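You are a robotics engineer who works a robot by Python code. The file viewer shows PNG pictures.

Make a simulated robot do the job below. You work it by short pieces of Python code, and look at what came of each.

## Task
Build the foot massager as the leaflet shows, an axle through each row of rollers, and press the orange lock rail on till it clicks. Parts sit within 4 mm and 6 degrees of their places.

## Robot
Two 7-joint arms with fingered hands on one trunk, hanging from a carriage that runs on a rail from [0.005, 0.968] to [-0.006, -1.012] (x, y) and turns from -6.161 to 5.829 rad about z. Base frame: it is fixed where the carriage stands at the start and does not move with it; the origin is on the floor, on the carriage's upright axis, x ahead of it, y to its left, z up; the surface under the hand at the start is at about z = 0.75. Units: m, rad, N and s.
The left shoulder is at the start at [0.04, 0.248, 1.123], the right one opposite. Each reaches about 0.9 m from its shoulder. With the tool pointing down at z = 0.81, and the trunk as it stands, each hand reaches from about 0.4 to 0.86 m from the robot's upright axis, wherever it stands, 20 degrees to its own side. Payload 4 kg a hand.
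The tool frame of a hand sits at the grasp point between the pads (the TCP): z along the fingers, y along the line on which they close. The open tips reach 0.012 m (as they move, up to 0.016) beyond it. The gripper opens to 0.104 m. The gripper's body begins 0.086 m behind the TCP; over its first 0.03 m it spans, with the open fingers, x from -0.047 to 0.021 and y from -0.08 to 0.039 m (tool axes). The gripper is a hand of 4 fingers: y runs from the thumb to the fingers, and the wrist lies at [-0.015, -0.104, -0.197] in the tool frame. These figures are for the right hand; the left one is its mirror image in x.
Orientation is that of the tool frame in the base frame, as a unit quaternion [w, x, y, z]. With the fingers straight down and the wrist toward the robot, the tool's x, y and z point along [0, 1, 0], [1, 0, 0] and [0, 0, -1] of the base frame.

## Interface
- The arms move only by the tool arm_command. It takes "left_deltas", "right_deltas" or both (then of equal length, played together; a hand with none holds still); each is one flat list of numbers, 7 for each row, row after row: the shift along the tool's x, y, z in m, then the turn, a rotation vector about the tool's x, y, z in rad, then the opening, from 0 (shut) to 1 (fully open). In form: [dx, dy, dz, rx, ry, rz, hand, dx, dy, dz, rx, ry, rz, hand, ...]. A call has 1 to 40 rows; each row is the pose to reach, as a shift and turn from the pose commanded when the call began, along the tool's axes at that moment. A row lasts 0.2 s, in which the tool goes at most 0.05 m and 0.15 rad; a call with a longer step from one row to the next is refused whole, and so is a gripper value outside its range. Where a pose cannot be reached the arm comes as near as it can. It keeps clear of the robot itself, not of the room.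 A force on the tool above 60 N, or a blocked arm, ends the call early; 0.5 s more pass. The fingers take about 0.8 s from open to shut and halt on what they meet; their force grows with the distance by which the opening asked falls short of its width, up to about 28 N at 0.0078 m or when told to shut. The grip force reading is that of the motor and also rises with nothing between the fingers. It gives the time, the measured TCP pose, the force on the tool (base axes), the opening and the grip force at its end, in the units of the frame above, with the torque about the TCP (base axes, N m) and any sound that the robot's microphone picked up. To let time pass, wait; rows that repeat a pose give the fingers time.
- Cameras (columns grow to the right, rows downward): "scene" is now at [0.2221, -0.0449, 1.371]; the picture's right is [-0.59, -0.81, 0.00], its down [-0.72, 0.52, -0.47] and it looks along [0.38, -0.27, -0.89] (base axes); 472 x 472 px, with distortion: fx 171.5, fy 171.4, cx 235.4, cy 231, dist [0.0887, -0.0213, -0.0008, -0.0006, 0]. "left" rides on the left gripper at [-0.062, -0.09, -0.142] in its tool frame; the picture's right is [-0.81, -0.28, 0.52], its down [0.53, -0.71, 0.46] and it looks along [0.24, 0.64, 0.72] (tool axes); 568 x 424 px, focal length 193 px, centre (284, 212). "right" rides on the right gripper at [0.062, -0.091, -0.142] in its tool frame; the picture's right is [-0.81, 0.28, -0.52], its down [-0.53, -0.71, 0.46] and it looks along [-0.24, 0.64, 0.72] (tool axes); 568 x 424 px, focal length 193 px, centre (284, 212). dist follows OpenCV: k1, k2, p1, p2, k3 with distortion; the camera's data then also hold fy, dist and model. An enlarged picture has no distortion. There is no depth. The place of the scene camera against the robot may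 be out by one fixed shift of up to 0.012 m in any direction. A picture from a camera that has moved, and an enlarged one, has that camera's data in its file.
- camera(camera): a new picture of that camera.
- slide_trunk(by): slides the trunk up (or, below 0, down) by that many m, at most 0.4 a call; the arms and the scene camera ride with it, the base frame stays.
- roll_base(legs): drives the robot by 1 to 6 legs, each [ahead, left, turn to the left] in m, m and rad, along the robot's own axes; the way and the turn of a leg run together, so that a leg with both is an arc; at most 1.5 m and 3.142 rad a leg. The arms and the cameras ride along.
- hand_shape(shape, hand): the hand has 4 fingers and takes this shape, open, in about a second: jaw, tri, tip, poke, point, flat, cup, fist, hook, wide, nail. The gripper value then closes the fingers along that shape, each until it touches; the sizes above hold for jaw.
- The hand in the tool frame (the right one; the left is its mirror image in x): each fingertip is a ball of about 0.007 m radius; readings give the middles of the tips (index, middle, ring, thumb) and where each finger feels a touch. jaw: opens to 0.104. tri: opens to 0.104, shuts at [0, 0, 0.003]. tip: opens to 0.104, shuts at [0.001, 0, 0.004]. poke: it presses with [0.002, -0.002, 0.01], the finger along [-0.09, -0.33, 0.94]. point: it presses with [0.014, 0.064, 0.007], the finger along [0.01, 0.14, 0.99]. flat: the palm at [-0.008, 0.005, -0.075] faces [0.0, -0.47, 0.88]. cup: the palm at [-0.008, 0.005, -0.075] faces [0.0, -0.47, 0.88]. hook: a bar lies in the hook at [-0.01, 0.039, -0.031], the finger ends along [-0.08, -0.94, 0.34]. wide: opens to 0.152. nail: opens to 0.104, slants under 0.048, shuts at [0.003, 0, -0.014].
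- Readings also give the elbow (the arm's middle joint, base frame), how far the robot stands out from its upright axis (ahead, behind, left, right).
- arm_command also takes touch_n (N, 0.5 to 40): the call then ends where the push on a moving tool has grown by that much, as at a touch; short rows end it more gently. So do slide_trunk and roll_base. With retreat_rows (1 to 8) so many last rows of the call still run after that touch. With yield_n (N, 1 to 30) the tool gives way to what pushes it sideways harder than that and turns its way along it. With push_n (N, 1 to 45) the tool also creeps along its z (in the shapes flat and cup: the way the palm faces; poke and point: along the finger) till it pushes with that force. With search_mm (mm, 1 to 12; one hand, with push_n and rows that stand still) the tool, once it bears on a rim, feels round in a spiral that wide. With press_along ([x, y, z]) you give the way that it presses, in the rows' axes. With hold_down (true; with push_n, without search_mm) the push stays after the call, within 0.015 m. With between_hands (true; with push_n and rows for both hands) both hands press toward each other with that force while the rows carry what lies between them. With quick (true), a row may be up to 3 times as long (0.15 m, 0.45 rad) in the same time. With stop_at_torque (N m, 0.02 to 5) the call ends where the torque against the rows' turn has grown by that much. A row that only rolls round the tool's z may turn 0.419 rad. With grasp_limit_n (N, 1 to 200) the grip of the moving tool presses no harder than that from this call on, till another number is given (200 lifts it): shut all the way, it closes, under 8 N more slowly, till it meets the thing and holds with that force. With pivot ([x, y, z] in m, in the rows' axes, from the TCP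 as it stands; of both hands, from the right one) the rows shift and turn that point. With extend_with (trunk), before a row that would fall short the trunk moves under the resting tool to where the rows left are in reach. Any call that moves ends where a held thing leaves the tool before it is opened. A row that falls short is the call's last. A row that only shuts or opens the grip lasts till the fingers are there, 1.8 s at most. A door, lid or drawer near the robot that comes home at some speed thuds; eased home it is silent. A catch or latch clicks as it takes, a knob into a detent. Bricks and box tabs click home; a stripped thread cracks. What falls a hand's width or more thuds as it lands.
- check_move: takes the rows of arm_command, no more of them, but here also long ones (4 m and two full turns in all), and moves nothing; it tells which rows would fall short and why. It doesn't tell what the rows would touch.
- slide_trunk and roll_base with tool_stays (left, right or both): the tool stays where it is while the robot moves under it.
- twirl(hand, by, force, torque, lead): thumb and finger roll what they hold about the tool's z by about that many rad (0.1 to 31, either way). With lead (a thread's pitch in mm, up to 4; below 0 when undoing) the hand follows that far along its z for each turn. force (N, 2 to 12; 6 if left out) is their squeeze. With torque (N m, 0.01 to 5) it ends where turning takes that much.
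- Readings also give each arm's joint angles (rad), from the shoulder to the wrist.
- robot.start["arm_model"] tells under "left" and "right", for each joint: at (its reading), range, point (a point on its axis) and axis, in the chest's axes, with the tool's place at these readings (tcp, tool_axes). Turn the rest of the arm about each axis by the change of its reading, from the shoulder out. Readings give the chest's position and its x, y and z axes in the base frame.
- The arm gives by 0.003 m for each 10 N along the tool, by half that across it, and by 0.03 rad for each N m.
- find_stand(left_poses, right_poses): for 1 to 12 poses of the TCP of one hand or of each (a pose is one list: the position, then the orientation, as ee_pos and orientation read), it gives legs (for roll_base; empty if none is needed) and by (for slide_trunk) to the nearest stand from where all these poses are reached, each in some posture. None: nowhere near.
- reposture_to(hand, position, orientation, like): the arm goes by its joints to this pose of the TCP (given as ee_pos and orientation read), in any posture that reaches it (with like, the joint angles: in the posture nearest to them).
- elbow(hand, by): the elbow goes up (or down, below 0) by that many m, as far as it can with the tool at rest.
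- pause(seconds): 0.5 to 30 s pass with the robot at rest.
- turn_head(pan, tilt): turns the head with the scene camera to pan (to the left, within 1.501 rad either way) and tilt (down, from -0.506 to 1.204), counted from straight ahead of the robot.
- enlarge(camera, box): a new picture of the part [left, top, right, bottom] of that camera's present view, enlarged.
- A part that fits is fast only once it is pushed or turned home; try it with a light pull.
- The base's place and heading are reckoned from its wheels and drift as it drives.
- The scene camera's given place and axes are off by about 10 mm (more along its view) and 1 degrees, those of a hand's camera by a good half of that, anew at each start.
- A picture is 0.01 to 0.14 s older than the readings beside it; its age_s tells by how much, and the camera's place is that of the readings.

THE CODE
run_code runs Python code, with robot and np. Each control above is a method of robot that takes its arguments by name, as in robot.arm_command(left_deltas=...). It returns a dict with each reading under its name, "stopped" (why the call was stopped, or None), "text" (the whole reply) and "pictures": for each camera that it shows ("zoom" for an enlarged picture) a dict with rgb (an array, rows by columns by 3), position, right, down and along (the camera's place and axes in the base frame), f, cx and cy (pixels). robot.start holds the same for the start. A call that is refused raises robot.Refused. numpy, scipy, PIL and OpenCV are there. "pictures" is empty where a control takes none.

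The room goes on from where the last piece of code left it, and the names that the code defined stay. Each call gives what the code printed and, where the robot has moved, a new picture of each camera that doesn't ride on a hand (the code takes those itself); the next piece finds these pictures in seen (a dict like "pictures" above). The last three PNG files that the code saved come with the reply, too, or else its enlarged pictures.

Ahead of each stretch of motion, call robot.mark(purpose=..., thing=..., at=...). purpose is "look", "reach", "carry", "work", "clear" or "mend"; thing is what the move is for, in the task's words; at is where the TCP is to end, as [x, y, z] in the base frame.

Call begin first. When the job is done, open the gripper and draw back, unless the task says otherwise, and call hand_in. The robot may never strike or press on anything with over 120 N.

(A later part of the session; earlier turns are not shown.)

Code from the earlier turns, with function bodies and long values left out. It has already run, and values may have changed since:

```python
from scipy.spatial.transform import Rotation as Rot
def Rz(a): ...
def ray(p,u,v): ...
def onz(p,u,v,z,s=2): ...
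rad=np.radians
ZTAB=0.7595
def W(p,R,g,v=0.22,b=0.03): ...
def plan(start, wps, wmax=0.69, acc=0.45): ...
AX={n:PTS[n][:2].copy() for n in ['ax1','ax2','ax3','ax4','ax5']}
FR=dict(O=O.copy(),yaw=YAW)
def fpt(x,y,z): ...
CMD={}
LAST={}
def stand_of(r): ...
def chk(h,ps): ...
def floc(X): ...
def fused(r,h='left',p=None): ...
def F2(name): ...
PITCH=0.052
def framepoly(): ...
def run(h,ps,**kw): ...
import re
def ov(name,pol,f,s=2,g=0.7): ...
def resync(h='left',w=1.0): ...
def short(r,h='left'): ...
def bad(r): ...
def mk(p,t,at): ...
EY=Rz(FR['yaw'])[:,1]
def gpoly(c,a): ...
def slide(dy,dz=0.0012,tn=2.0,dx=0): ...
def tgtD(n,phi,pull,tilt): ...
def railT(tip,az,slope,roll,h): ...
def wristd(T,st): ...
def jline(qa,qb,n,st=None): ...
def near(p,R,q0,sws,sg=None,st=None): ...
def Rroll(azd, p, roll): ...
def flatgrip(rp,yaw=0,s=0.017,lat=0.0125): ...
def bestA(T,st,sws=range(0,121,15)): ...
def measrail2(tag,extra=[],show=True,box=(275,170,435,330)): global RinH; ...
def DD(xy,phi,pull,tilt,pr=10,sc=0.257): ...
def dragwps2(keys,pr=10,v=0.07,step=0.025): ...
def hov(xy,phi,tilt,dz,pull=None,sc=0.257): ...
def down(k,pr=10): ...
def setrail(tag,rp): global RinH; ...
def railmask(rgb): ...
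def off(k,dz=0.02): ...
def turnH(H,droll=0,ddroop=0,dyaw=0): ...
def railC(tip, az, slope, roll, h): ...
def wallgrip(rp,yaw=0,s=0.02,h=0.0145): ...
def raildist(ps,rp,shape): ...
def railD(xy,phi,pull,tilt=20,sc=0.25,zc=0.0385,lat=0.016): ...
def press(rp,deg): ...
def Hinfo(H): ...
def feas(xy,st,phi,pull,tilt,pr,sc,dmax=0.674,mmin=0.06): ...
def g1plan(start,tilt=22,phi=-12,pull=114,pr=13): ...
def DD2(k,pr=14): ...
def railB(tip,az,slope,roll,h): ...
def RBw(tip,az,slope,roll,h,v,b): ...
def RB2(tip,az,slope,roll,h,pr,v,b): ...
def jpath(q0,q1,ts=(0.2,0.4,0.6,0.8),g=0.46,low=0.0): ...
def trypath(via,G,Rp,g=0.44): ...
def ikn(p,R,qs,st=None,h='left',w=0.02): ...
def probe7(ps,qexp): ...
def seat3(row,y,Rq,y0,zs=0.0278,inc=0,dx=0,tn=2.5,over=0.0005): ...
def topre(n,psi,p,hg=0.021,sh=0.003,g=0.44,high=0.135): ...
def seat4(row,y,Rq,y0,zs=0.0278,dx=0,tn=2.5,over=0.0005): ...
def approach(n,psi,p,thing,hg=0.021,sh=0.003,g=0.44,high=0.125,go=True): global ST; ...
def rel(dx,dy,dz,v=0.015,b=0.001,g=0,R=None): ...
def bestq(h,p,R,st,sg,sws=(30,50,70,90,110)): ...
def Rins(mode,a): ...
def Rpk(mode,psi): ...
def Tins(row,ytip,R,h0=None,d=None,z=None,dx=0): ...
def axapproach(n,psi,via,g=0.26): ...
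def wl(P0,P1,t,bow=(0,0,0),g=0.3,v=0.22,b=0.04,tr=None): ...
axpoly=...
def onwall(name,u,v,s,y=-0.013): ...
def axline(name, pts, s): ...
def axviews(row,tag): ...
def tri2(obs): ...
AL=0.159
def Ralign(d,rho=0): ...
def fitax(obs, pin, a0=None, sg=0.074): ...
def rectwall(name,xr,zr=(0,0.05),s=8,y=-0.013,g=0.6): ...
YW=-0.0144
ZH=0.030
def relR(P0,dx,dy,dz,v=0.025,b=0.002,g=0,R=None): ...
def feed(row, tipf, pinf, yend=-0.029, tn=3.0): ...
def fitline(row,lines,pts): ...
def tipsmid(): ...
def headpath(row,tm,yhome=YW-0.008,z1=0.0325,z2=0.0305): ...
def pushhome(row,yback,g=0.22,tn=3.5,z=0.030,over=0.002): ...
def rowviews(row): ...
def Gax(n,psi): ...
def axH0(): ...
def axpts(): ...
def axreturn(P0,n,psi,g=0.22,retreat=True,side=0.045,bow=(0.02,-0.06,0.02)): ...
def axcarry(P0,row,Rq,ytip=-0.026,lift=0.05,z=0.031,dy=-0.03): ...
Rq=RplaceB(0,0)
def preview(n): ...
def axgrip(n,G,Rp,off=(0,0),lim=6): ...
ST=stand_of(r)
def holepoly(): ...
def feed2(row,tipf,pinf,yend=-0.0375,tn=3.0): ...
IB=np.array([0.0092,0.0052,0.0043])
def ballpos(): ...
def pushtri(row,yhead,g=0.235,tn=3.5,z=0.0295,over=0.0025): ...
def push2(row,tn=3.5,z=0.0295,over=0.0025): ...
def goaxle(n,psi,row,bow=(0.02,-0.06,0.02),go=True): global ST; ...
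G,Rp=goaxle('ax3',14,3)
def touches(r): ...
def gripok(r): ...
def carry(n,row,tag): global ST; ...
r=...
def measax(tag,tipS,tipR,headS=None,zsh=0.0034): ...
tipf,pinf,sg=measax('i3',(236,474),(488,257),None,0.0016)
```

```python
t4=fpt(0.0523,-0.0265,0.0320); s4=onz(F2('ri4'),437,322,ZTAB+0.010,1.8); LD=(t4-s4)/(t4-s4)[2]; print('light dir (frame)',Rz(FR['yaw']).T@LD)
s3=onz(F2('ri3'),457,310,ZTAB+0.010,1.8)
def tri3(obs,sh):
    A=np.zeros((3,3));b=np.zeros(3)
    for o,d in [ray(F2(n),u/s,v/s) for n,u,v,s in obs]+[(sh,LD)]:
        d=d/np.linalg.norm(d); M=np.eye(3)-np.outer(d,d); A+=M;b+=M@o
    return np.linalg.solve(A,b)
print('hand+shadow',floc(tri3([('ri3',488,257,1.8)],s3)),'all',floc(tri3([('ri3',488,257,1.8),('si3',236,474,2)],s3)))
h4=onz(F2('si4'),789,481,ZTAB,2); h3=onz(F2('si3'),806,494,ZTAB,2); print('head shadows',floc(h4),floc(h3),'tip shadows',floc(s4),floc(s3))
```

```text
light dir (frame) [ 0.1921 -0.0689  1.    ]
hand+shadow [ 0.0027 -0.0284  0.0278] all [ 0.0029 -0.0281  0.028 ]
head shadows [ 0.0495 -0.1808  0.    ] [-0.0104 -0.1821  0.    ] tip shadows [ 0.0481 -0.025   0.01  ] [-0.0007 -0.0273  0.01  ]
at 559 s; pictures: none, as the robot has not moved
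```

```python
def feed3(row,tipf,pinf,yend=-0.039,tn=3.0,pitch=-0.5):
    P0=CMD['right']; hx=(row-3)*PITCH+0.0002; tip=fpt(*tipf); pin=fpt(*pinf); L=np.linalg.norm(tip-pin); a=(tip-pin)/L
    at=EY*np.cos(rad(pitch))+np.array([0,0,np.sin(rad(pitch))]); Q=Rot.from_rotvec(np.cross(a,at)).as_matrix(); R1=Q@P0[1]
    def w(ytip,v=0.025,b=0.002):
        pin1=fpt(hx,-0.007,ZH)+at*(ytip+0.007-L); return W(pin1+Q@(P0[0]-pin),R1,0,v,b)
    ps=plan(P0,[w(YW-0.005,b=0.001),w(yend+L)],acc=0.2); c=chk('right',ps); assert c.startswith('every'),c
    mk('work','axle, pushed through row %d'%row,ps[-1][0])
    r=run('right',ps,touch_n=tn); short(r,'right'); x,R,_=fused(r,'right'); print('pinch now',np.round(floc(x+R@np.array([0,-0.002,0.0025])),4),len(ps)); return r
r=feed3(3,[0.0027,-0.028,0.0279],[-0.0019,-0.1164,0.032]); x,R=axviews(3,'j3')
```

```text
off: pos [-1.1  0.5 -0.2] rot [ 0.05 -0.09  0.  ]
  t 562.7 stop None F [0.7, -1.1, 0.2] w 0.001 gf 5.8 q [0.658, 0.66, -0.77, 1.55, 0.485, -1.143, 0.763] elb [0.3424, -0.5063, 0.9683] ['right_touch: [[0.0086, 0.0028, 0.0032], [-0.0082, 0.0016, 0.0024], -, [-0.0002, -0.0043, 0.0022]]']
pinch now [-0.0003 -0.0389  0.0297] 18
at 563 s; pictures: scene, a.png, b.png
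```

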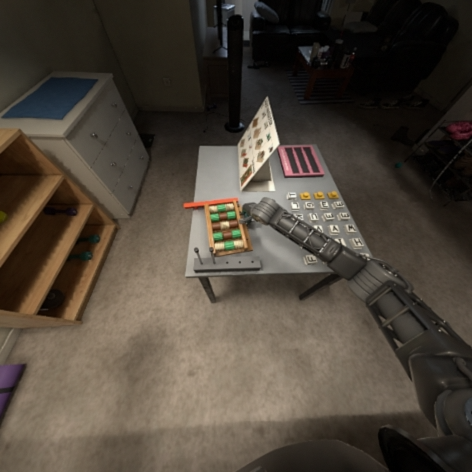

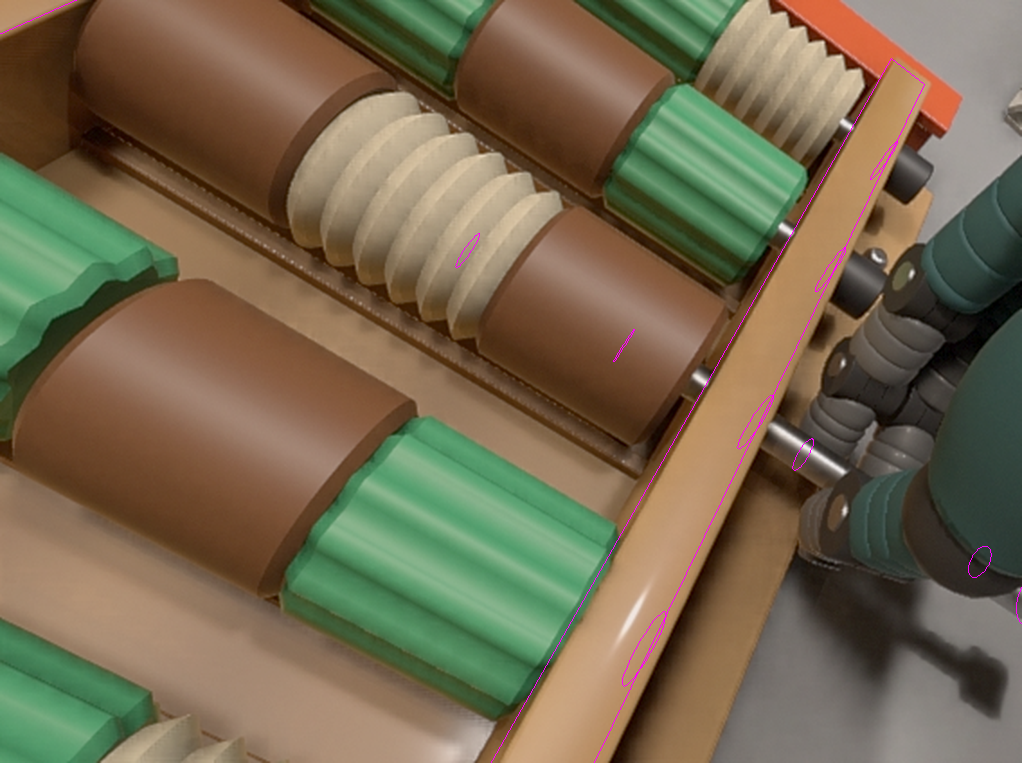

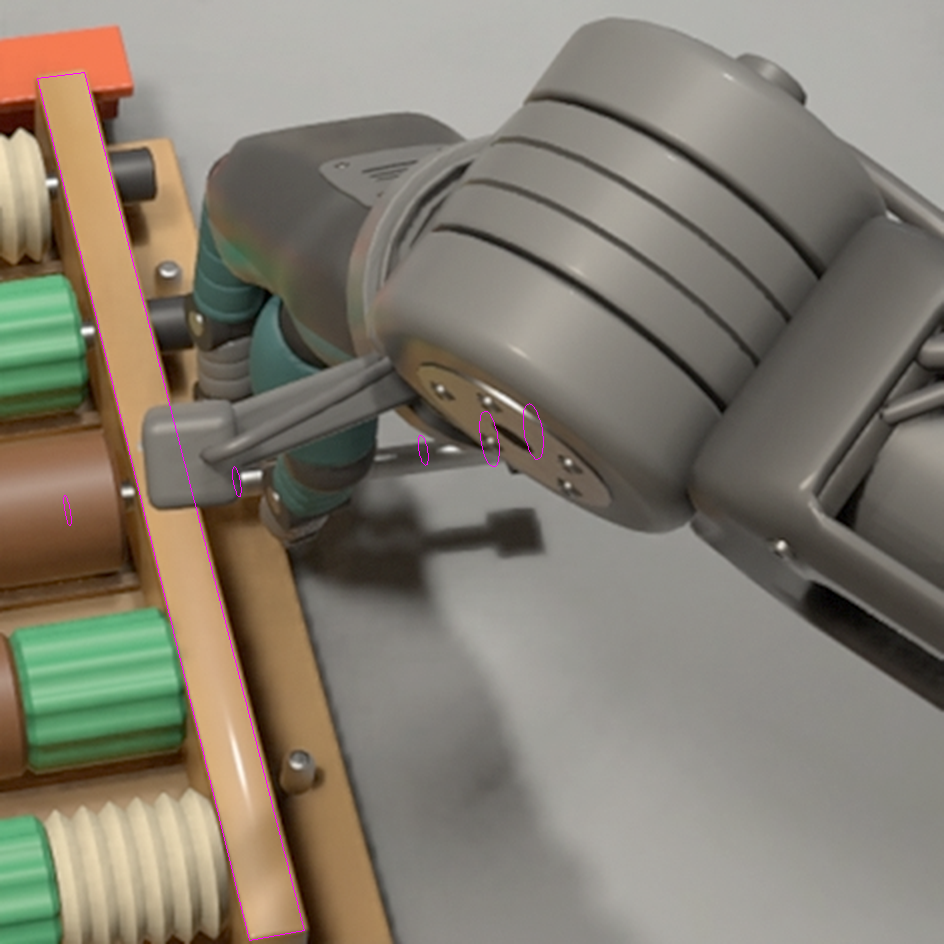

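```python
def behind(row,yhead,g=0.235,z=0.0295):
    x,R,_=fused(LAST['r'],'right',robot.camera(camera='right')['pictures']['right']); P0=CMD['right']; dc=P0[0]-x; hx=(row-3)*PITCH; yb=yhead-0.0065-0.0045; y0=floc(x+R@IB)[1]
    def w(y,v,g,b=0.002,dx=0): return W(fpt(hx+dx,y,z)-Rq@IB+dc,Rq,g,v,b)
    ps=[(P0[0],P0[1],0.17)]+plan((P0[0],P0[1],0.17),[w(y0-0.03,0.12,g,0.01,0.0055),w(yb,0.12,g,0,0.0055)],acc=0.35); a=w(yb,0.1,0.0); ps+=[(a['p'],a['R'],0.08),(a['p'],a['R'],0.0)]
    c=chk('right',ps); assert c.startswith('every'),c
    mk('reach','axle head',ps[-1][0]); r=run('right',ps,grasp_limit_n=8); short(r,'right'); print('ball',ballpos()); return r
r=behind(3,-0.1115)
if r['right_width']<0.004 and not bad(r) and not touches(r): r=push2(3)
rowviews(3)
```

```text
off: pos [-0.7  1.8 -1.1] rot [0.39 0.27 0.06]
  t 566.5 stop None F [-0.6, 0.2, 0.3] w 0.0009 gf 8.0 q [0.588, 0.841, -0.71, 1.599, 0.578, -1.093, 0.731] elb [0.3239, -0.562, 0.9889] []
ball [ 0.0011 -0.1213  0.0286]
  off: pos [-0.4  1.4 -1.2] rot [ 0.31  0.18 -0.03]
  t 570.8 stop None F [1.3, -2.2, -1.1] w 0.0007 gf 8.0 q [0.656, 0.649, -0.775, 1.576, 0.433, -1.213, 0.824] elb [0.3403, -0.5019, 0.9669] []
ball [ 0.0003 -0.0309  0.0295]
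at 572 s; pictures: scene, a.png, b.png
```

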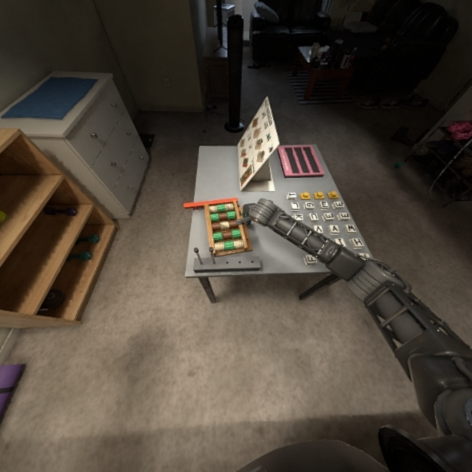

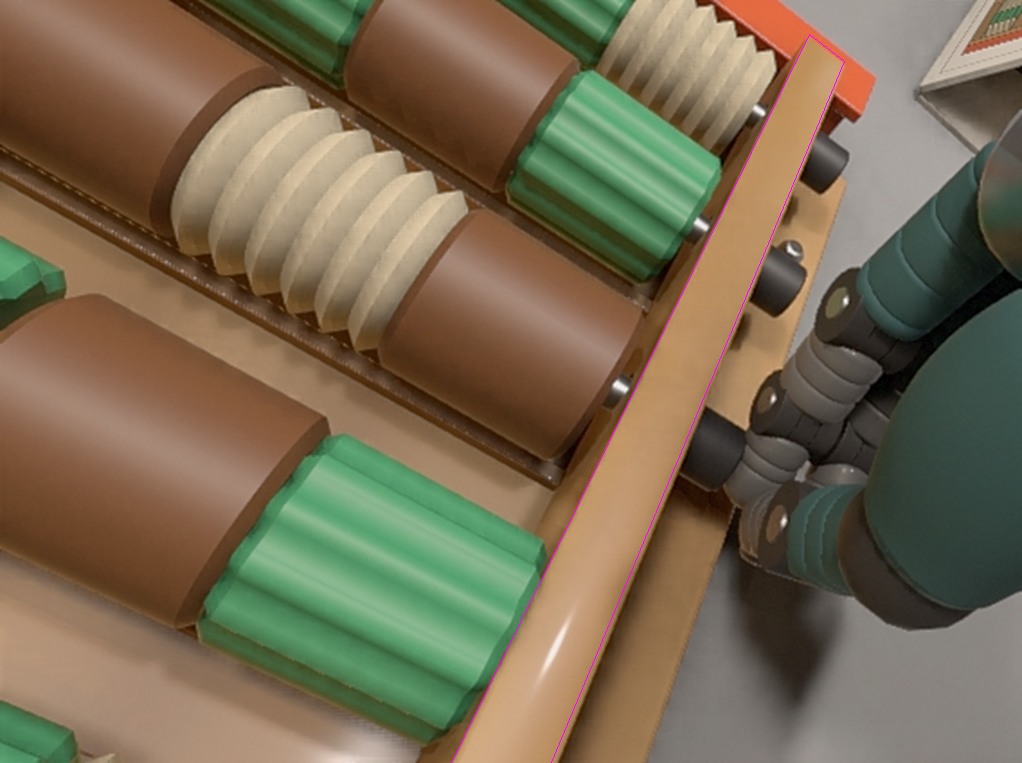

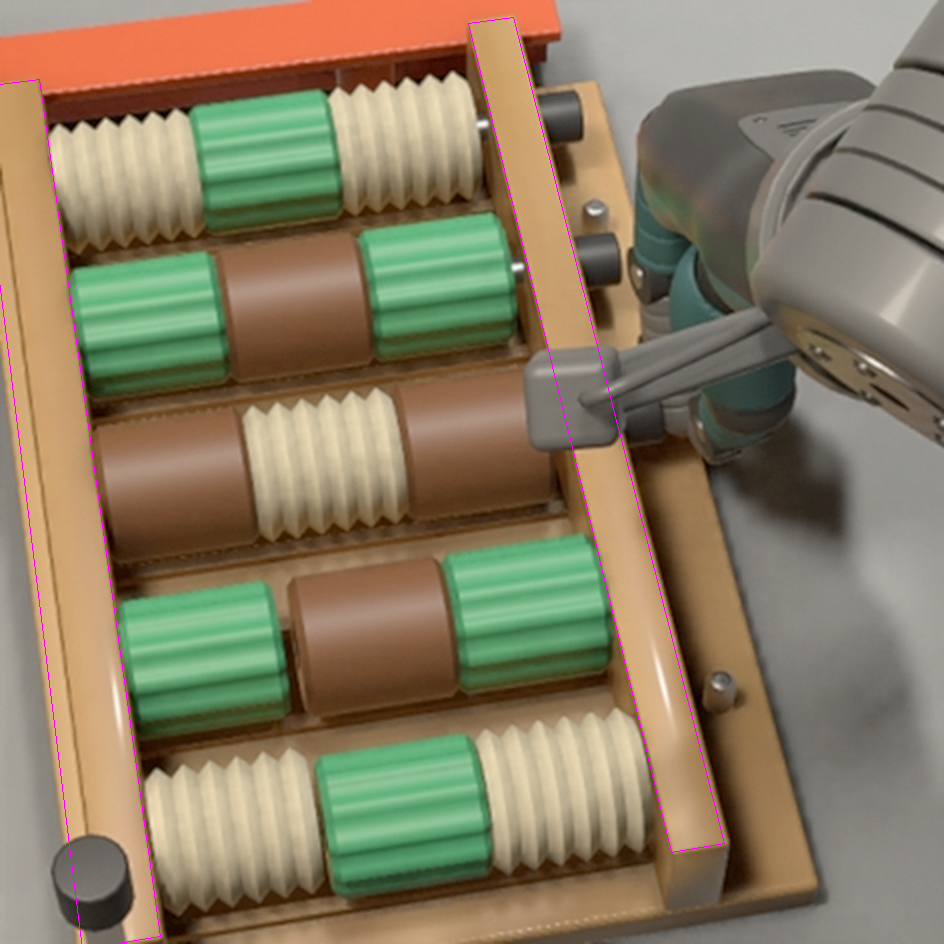

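```python
ZT=0.0035
G,Rp=goaxle('ax2',12,2,go=False)
```

```text
19 21 every row is in reach
[ 0.33  0.79 -1.28  2.1  -1.2  -0.72  0.22] n=19 bad [] marg [1.4 1.1 1.3 0.3 1.7 0.8 2.2] sw -124..-108 | tipF/ax2 16@17 tipT/ax2 21@18 tipF/wallR 25@0 fing/wallR 26@0 tipF/base 27@0 tipT/base 30@0
[ 0.35  0.8  -1.13  2.19 -0.91 -0.72  0.09] n=7 bad [] marg [1.5 1.2 1.3 0.3 1.7 1.3 2.8] sw -124..-124 | tipF/ax1 20@2 fing/ax1 21@2 fing/stand 35@2 tipF/stand 38@1
[ 0.46  0.6  -0.6   1.75  0.3  -1.32  0.79] n=18 bad [] marg [1.5 1.  1.5 0.2 2.  0.7 2.2] sw -133..-124 | held/stand 13@0 fing/3R 20@17 held/2L 20@17 tipF/3R 23@17 thumb/1R 28@17 held/3R 28@17 held/1M 28@17 held/1R 28@17
at 573 s; pictures: scene
```

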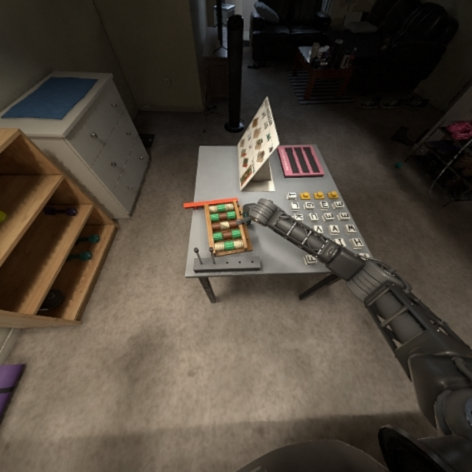

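```python
G,Rp=goaxle('ax2',13,2)
```

```text
19 21 every row is in reach
[ 0.31  0.8  -1.26  2.1  -1.22 -0.68  0.23] n=19 bad [] marg [1.4 1.1 1.3 0.3 1.6 0.8 2.2] sw -124..-108 | tipF/ax2 17@17 tipT/ax2 21@18 tipF/wallR 25@0 fing/wallR 26@0 tipF/base 27@0 tipT/base 30@0
[ 0.33  0.81 -1.11  2.19 -0.91 -0.69  0.09] n=7 bad [] marg [1.5 1.2 1.3 0.3 1.7 1.3 2.8] sw -124..-124 | tipF/ax1 20@2 fing/ax1 21@2 fing/stand 35@2 tipF/stand 38@1
[ 0.46  0.6  -0.6   1.75  0.3  -1.32  0.79] n=18 bad [] marg [1.4 1.  1.5 0.2 2.  0.7 2.2] sw -133..-124 | held/stand 13@0 fing/3R 20@17 held/2L 20@17 tipF/3R 23@17 thumb/1R 28@17 held/3R 28@17 held/1M 28@17 held/1R 28@17
  off: pos [-0.6  1.1  0.5] rot [-0.01  0.08 -0.01]
  t 576.8 stop None F [0.4, 0.7, -0.3] w 0.0223 gf 0.1 q [0.344, 0.799, -1.29, 2.101, -1.199, -0.703, 0.227] elb [0.2642, -0.5596, 0.9357] []
False
at 577 s; pictures: scene, a.png, b.png
```

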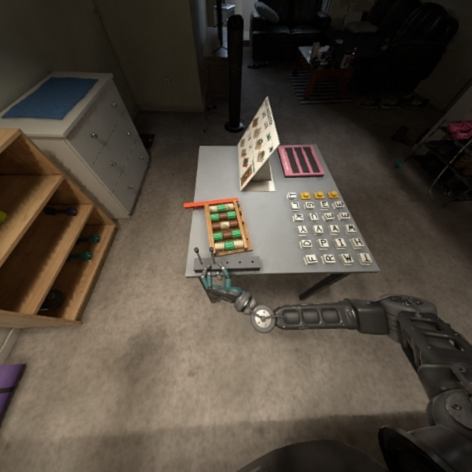

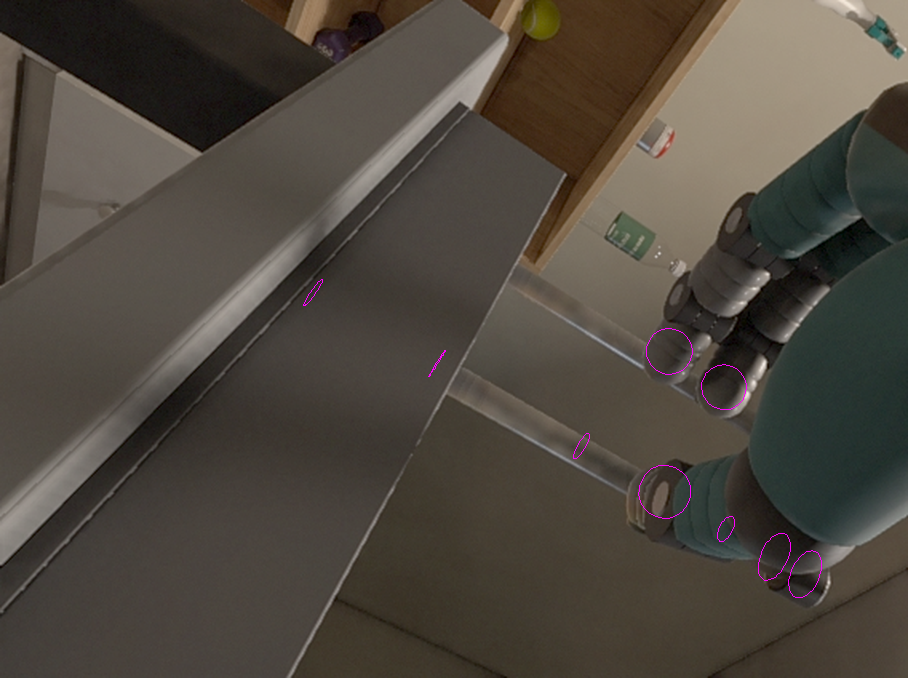

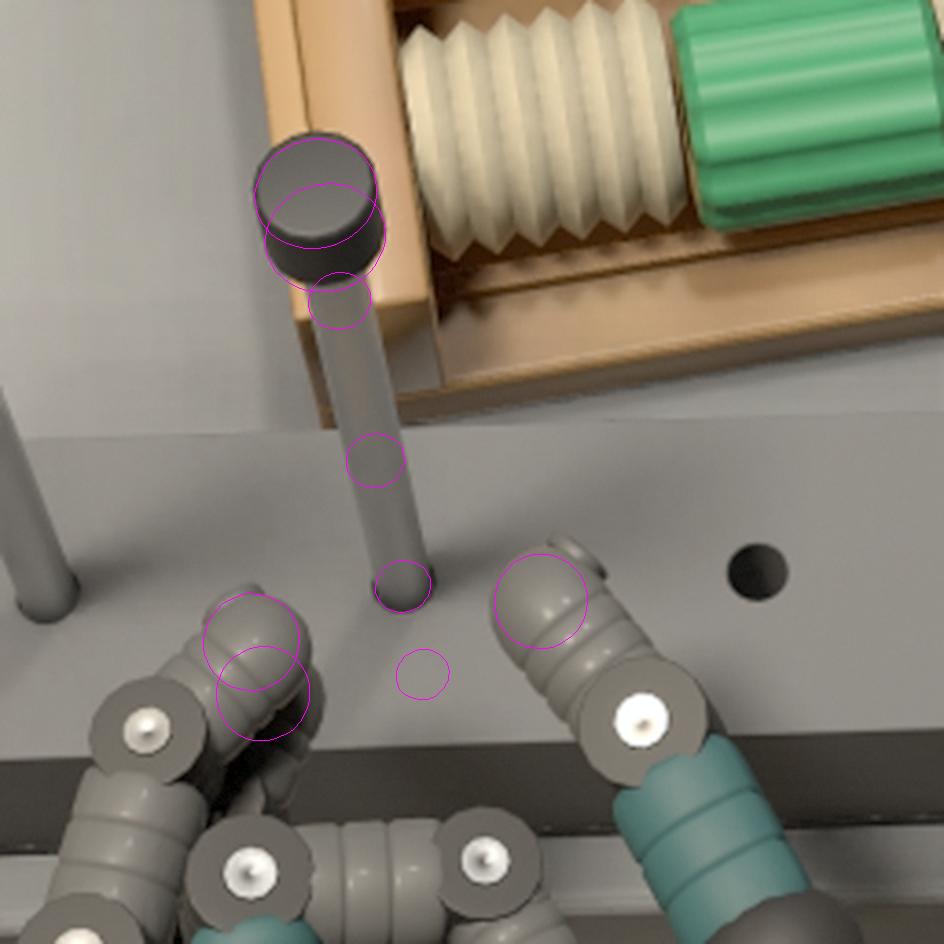

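```python
import inspect
mk('reach','axle',G)
r=axgrip('ax2',G,Rp,off=(0.0004,-0.0002))
print(touches(r))
if gripok(r): r=carry('ax2',2,'i2')
else: preview('ax2')
```

```text
off: pos [-1.6  1.  -0. ] rot [-0.03  0.24 -0.01]
left over (tool) [ 0.7  0.2 -0.4]
  off: pos [-0.9  0.7 -0.9] rot [-0.03  0.24 -0.01]
  t 578.9 stop None F [-0.4, -0.2, 0.1] w 0.0061 gf 5.5 q [0.384, 0.78, -1.257, 2.039, -1.169, -0.648, 0.257] elb [0.2725, -0.5511, 0.9404] ['right_touch: [[0.0088, 0.0035, 0.0038], [-0.008, 0.0026, 0.004], -, [0.0001, -0.0042, 0.0033]]']
[[0.0091, 0.0094, 0.0038], [-0.0079, 0.009, 0.0042], [-0.0242, -0.0068, -0.0574], [0.0002, -0.01, 0.003]]
[array([0.0088, 0.0035, 0.0038]), array([-0.008 ,  0.0026,  0.004 ]), array([ 0.0001, -0.0042,  0.0033])]
shaft z in grip 0.0036
21 every row is in reach
  off: pos [-0.6  1.5 -0.9] rot [-0.09  0.07 -0.03]
  t 583.5 stop None F [0.4, 0.2, -1.0] w 0.0042 gf 5.8 q [0.403, 0.824, -0.56, 1.791, 0.471, -1.197, 0.764] elb [0.2916, -0.5692, 0.9631] ['right_touch: [[0.008, 0.0031, 0.0054], [-0.0091, 0.0023, 0.0041], -, [0.0003, -0.005, 0.0055]]']
False
at 584 s; pictures: scene, a.png, b.png
```

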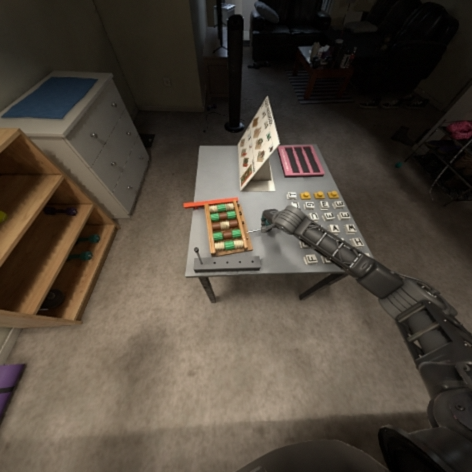

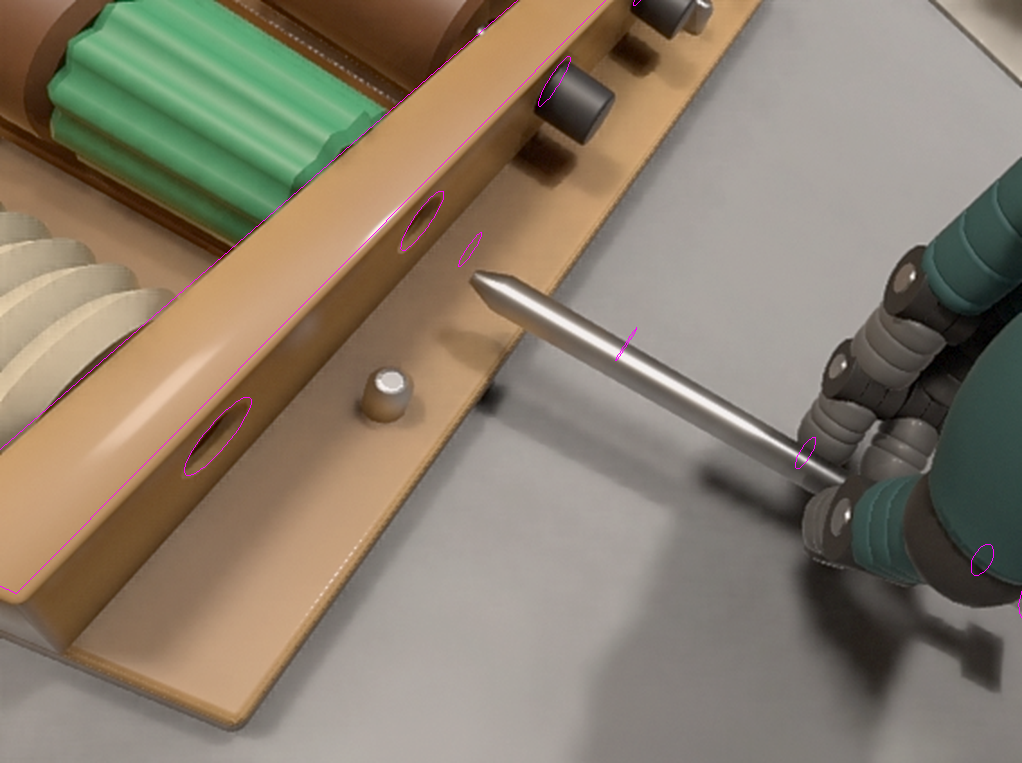

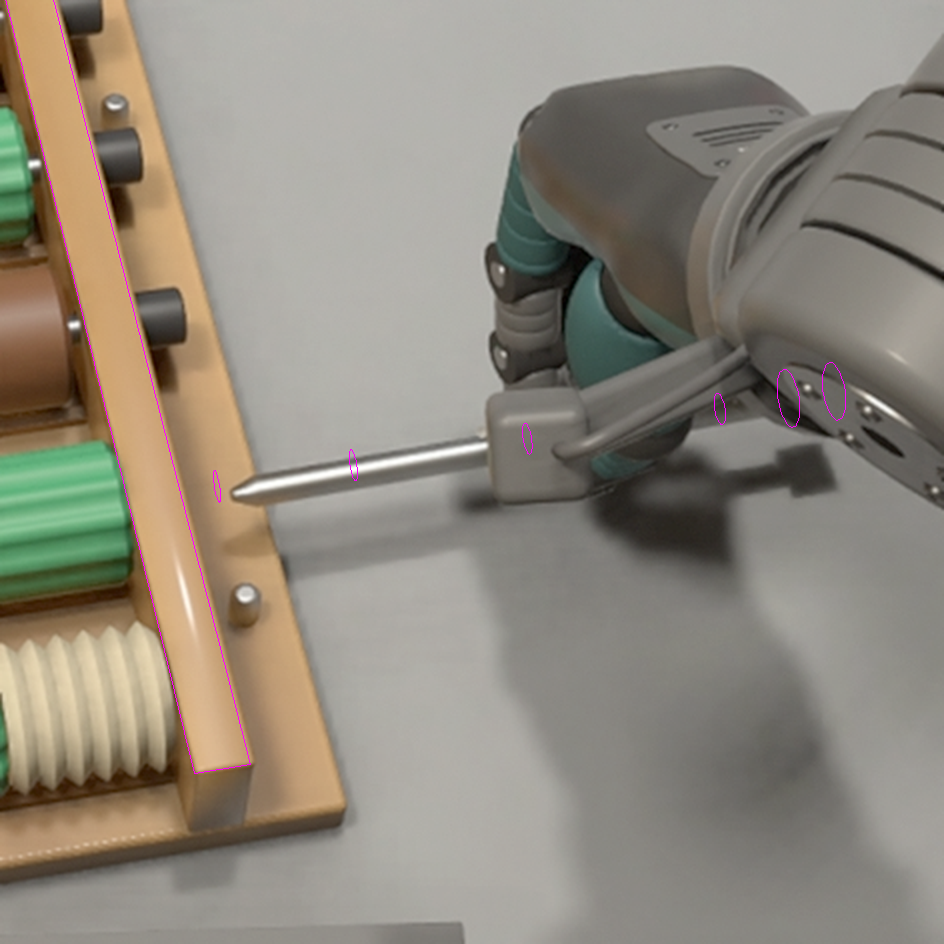

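```python
tipf,pinf,sg=measax('i2',(233,494),(474,279),None,0.0048)
print(tipf,pinf,sg)
sh=onz(F2('ri2'),438,337,ZTAB+0.010,1.8); print('shadow',floc(sh))
print(floc(tri3([('si2',233,494,2),('ri2',474,279,1.8)],sh)))
```

```text
tri [-0.0549 -0.0278  0.0282] pin [-0.0538 -0.1153  0.0288]
yaw 0.8 pitch -0.3 sg 0.0714 off [0. 0.] sd [0.9 1.1] res [ 0.   1.1  0.6 -0.8]
tip [-0.0551 -0.0277  0.0283]
[-0.0551 -0.0277  0.0283] [-0.0538 -0.1153  0.0288] 0.07142274324223719
shadow [-0.0609 -0.0266  0.01  ]
[-0.0566 -0.0278  0.0308]
at 584 s; pictures: a.png, b.png
```

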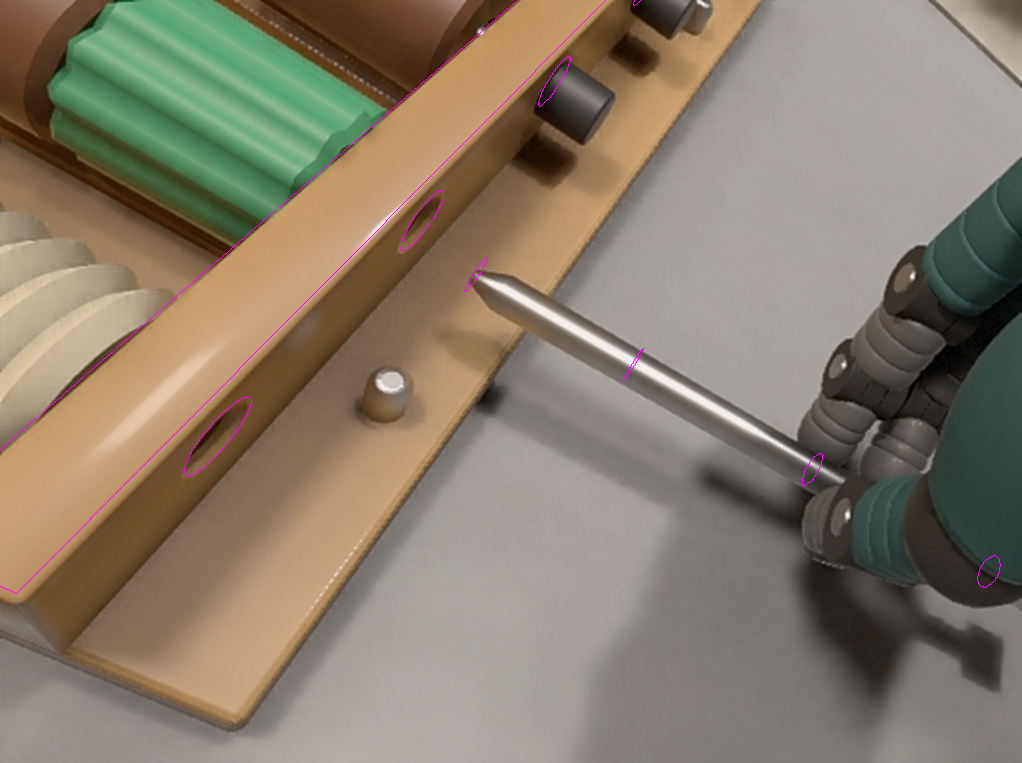

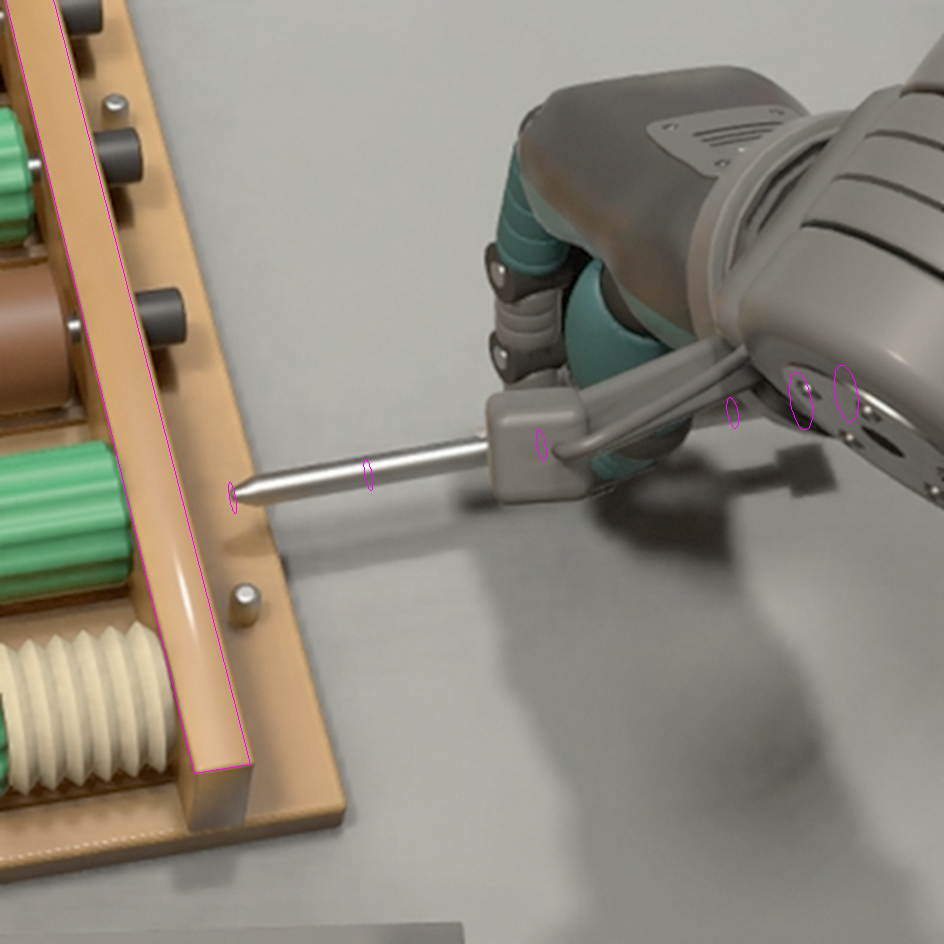

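```python
print(LD)
import linecache
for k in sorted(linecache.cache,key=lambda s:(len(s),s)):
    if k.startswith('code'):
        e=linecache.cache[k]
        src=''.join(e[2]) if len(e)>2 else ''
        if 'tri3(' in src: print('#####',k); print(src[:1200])
from PIL import Image
im=Image.open('a.png').crop((340,180,620,440)).resize((1120,1040),Image.BICUBIC); im.save('c.png')
im=Image.open('b.png').crop((160,430,360,650)).resize((800,880),Image.BICUBIC); im.save('d.png')
```

```text
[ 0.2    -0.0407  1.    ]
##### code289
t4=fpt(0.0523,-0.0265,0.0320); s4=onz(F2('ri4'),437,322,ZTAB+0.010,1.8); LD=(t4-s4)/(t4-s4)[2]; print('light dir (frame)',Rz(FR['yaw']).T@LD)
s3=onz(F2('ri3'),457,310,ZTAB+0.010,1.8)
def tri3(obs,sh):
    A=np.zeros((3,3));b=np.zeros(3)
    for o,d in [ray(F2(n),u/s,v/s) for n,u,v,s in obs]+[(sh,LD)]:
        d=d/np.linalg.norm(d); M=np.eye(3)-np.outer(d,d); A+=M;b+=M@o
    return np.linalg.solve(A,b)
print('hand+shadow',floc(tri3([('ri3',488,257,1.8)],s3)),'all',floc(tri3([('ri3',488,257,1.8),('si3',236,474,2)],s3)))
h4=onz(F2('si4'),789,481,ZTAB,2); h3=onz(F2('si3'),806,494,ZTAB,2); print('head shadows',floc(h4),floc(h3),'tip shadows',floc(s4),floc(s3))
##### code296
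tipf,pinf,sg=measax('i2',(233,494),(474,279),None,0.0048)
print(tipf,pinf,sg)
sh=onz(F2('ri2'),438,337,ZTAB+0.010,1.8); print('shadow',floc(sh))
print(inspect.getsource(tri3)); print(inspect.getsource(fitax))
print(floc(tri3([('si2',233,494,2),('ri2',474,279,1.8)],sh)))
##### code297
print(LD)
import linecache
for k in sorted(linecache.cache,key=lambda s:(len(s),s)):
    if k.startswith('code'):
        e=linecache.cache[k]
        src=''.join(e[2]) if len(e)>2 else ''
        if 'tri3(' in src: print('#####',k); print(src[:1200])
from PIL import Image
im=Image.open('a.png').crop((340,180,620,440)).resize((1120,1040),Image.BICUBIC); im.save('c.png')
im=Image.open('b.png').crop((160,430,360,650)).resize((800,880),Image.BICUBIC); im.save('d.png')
at 584 s; pictures: c.png, d.png
```

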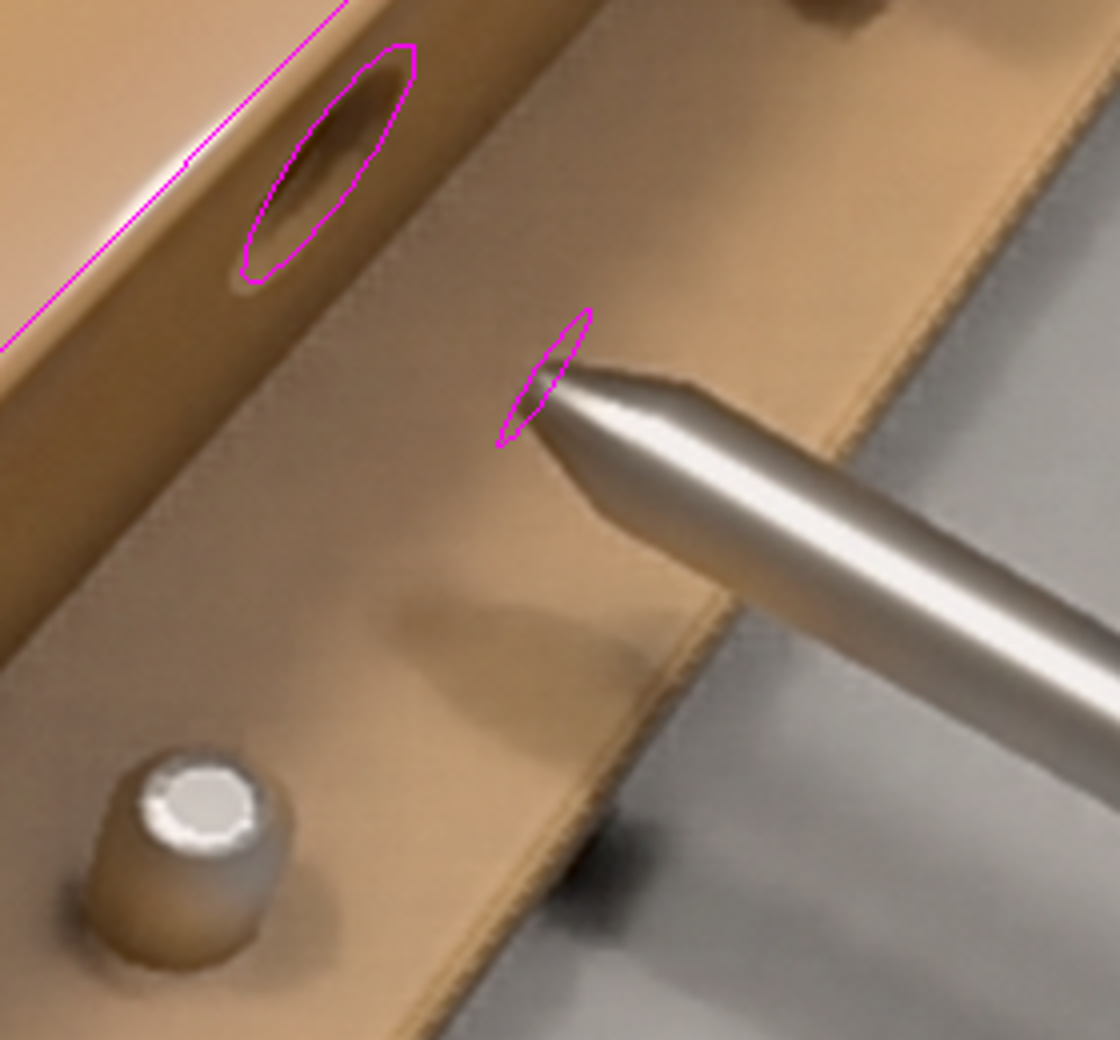

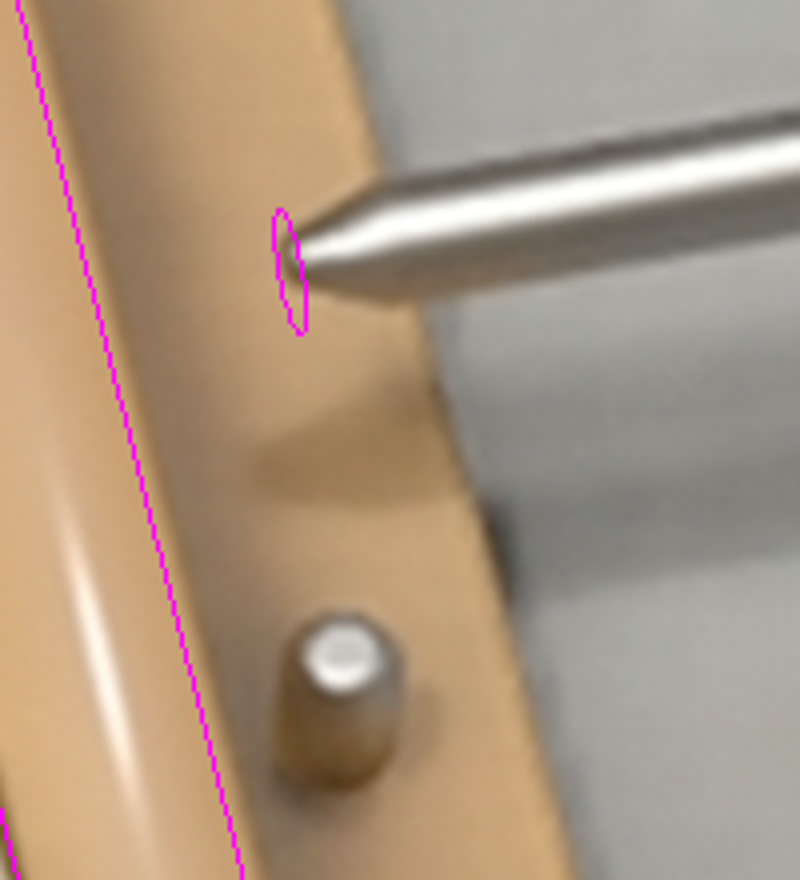

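```python
sh=onz(F2('ri2'),440,333.7,ZTAB+0.010,1.8); shS=onz(F2('si2'),225,546,ZTAB+0.010,2); print('shadow',floc(sh),floc(shS))
print('all',floc(tri3([('si2',233.5,495,2),('ri2',474,277.5,1.8)],sh)))
print('hand+sh',floc(tri3([('ri2',474,277.5,1.8)],sh)))
print('scene+shS',floc(tri3([('si2',233.5,495,2)],shS)))
print('two',floc(tri2([('si2',233.5,495,2),('ri2',474,277.5,1.8)])))
# dowel top as check
print('dowel',floc(tri2([('si2',160+342/4,430+656/4,2),('ri2',340+203/4,180+803/4,1.8)])))
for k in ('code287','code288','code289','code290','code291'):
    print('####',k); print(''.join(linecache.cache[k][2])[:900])
```

```text
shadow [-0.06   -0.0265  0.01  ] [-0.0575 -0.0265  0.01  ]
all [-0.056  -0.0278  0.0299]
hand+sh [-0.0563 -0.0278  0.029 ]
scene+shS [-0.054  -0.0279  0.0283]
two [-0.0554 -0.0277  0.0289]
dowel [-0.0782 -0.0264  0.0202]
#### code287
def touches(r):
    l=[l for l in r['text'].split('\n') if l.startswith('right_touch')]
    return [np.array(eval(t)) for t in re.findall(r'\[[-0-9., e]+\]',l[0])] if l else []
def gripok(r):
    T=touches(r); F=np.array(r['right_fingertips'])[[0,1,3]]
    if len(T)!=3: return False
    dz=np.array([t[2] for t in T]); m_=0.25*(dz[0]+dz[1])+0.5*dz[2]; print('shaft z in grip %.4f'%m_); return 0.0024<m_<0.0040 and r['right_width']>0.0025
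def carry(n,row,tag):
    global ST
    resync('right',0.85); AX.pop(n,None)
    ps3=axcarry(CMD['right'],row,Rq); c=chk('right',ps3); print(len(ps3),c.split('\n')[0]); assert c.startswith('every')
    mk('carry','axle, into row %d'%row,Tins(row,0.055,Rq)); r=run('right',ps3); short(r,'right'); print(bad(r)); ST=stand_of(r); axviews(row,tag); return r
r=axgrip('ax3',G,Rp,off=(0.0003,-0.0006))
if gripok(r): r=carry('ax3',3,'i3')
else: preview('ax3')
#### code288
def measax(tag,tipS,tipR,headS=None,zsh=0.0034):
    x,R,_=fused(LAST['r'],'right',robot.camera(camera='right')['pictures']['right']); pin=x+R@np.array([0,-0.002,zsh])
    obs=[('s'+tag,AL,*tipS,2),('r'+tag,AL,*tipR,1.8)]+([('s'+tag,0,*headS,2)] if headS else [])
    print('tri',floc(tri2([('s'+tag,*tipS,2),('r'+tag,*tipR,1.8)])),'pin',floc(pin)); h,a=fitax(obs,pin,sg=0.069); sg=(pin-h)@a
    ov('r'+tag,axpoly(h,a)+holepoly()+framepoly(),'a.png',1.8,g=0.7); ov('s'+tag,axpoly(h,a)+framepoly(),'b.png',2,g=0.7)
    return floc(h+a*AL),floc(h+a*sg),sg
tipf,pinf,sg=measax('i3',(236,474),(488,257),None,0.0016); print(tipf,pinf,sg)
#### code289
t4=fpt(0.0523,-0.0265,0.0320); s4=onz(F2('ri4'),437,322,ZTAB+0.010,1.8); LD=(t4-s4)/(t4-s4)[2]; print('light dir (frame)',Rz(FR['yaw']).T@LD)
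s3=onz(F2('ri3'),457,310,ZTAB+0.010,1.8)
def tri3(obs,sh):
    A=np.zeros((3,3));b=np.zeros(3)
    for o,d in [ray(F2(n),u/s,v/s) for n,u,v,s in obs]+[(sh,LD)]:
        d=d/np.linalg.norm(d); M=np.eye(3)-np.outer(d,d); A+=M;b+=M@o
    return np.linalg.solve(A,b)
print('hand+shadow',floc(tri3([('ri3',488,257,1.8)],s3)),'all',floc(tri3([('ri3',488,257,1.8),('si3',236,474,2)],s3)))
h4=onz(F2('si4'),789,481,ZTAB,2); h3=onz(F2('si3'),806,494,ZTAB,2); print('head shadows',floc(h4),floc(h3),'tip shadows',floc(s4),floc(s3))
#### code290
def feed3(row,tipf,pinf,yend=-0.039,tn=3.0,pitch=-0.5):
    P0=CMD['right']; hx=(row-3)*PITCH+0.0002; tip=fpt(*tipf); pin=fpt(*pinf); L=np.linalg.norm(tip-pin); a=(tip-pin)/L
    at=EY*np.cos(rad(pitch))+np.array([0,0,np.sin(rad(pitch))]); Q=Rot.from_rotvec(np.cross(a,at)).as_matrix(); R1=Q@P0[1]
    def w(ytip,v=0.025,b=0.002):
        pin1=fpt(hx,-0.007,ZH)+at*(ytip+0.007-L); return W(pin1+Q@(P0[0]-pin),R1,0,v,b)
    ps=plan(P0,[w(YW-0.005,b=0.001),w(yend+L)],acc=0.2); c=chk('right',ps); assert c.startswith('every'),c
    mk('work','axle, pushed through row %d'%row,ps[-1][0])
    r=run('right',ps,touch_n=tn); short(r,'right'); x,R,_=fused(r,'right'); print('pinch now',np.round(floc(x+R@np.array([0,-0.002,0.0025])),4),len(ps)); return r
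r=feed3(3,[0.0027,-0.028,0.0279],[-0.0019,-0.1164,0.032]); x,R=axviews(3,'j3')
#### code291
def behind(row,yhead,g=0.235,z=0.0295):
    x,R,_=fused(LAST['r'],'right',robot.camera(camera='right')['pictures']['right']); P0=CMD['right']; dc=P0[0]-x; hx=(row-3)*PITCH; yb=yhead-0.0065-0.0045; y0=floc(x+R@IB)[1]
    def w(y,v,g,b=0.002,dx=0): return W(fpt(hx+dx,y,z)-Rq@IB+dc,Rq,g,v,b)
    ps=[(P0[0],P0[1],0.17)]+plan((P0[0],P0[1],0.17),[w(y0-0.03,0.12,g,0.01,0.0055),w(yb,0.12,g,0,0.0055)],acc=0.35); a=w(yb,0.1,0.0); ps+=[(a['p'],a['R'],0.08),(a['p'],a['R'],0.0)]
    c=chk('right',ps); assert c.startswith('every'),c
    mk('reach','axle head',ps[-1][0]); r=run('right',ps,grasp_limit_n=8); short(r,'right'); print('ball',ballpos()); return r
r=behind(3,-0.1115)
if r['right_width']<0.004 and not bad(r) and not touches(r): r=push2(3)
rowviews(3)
at 584 s; pictures: none, as the robot has not moved
```

```python
r=feed3(2,[-0.0554,-0.0277,0.0290],[-0.0538,-0.1153,0.0288]); x,R=axviews(2,'j2')
```

```text
off: pos [-1.1  0.2  0. ] rot [0.13 0.23 0.12]
  t 587.1 stop None F [0.1, 0.1, -1.0] w 0.0042 gf 5.9 q [0.494, 0.646, -0.651, 1.761, 0.33, -1.323, 0.834] elb [0.3122, -0.5133, 0.9413] ['right_touch: [[0.0077, 0.0027, 0.0041], [-0.0086, 0.0036, 0.0033], -, [0.0003, -0.0053, 0.0049]]']
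pinch now [-0.0526 -0.0403  0.0335] 16
at 587 s; pictures: scene, a.png, b.png
```

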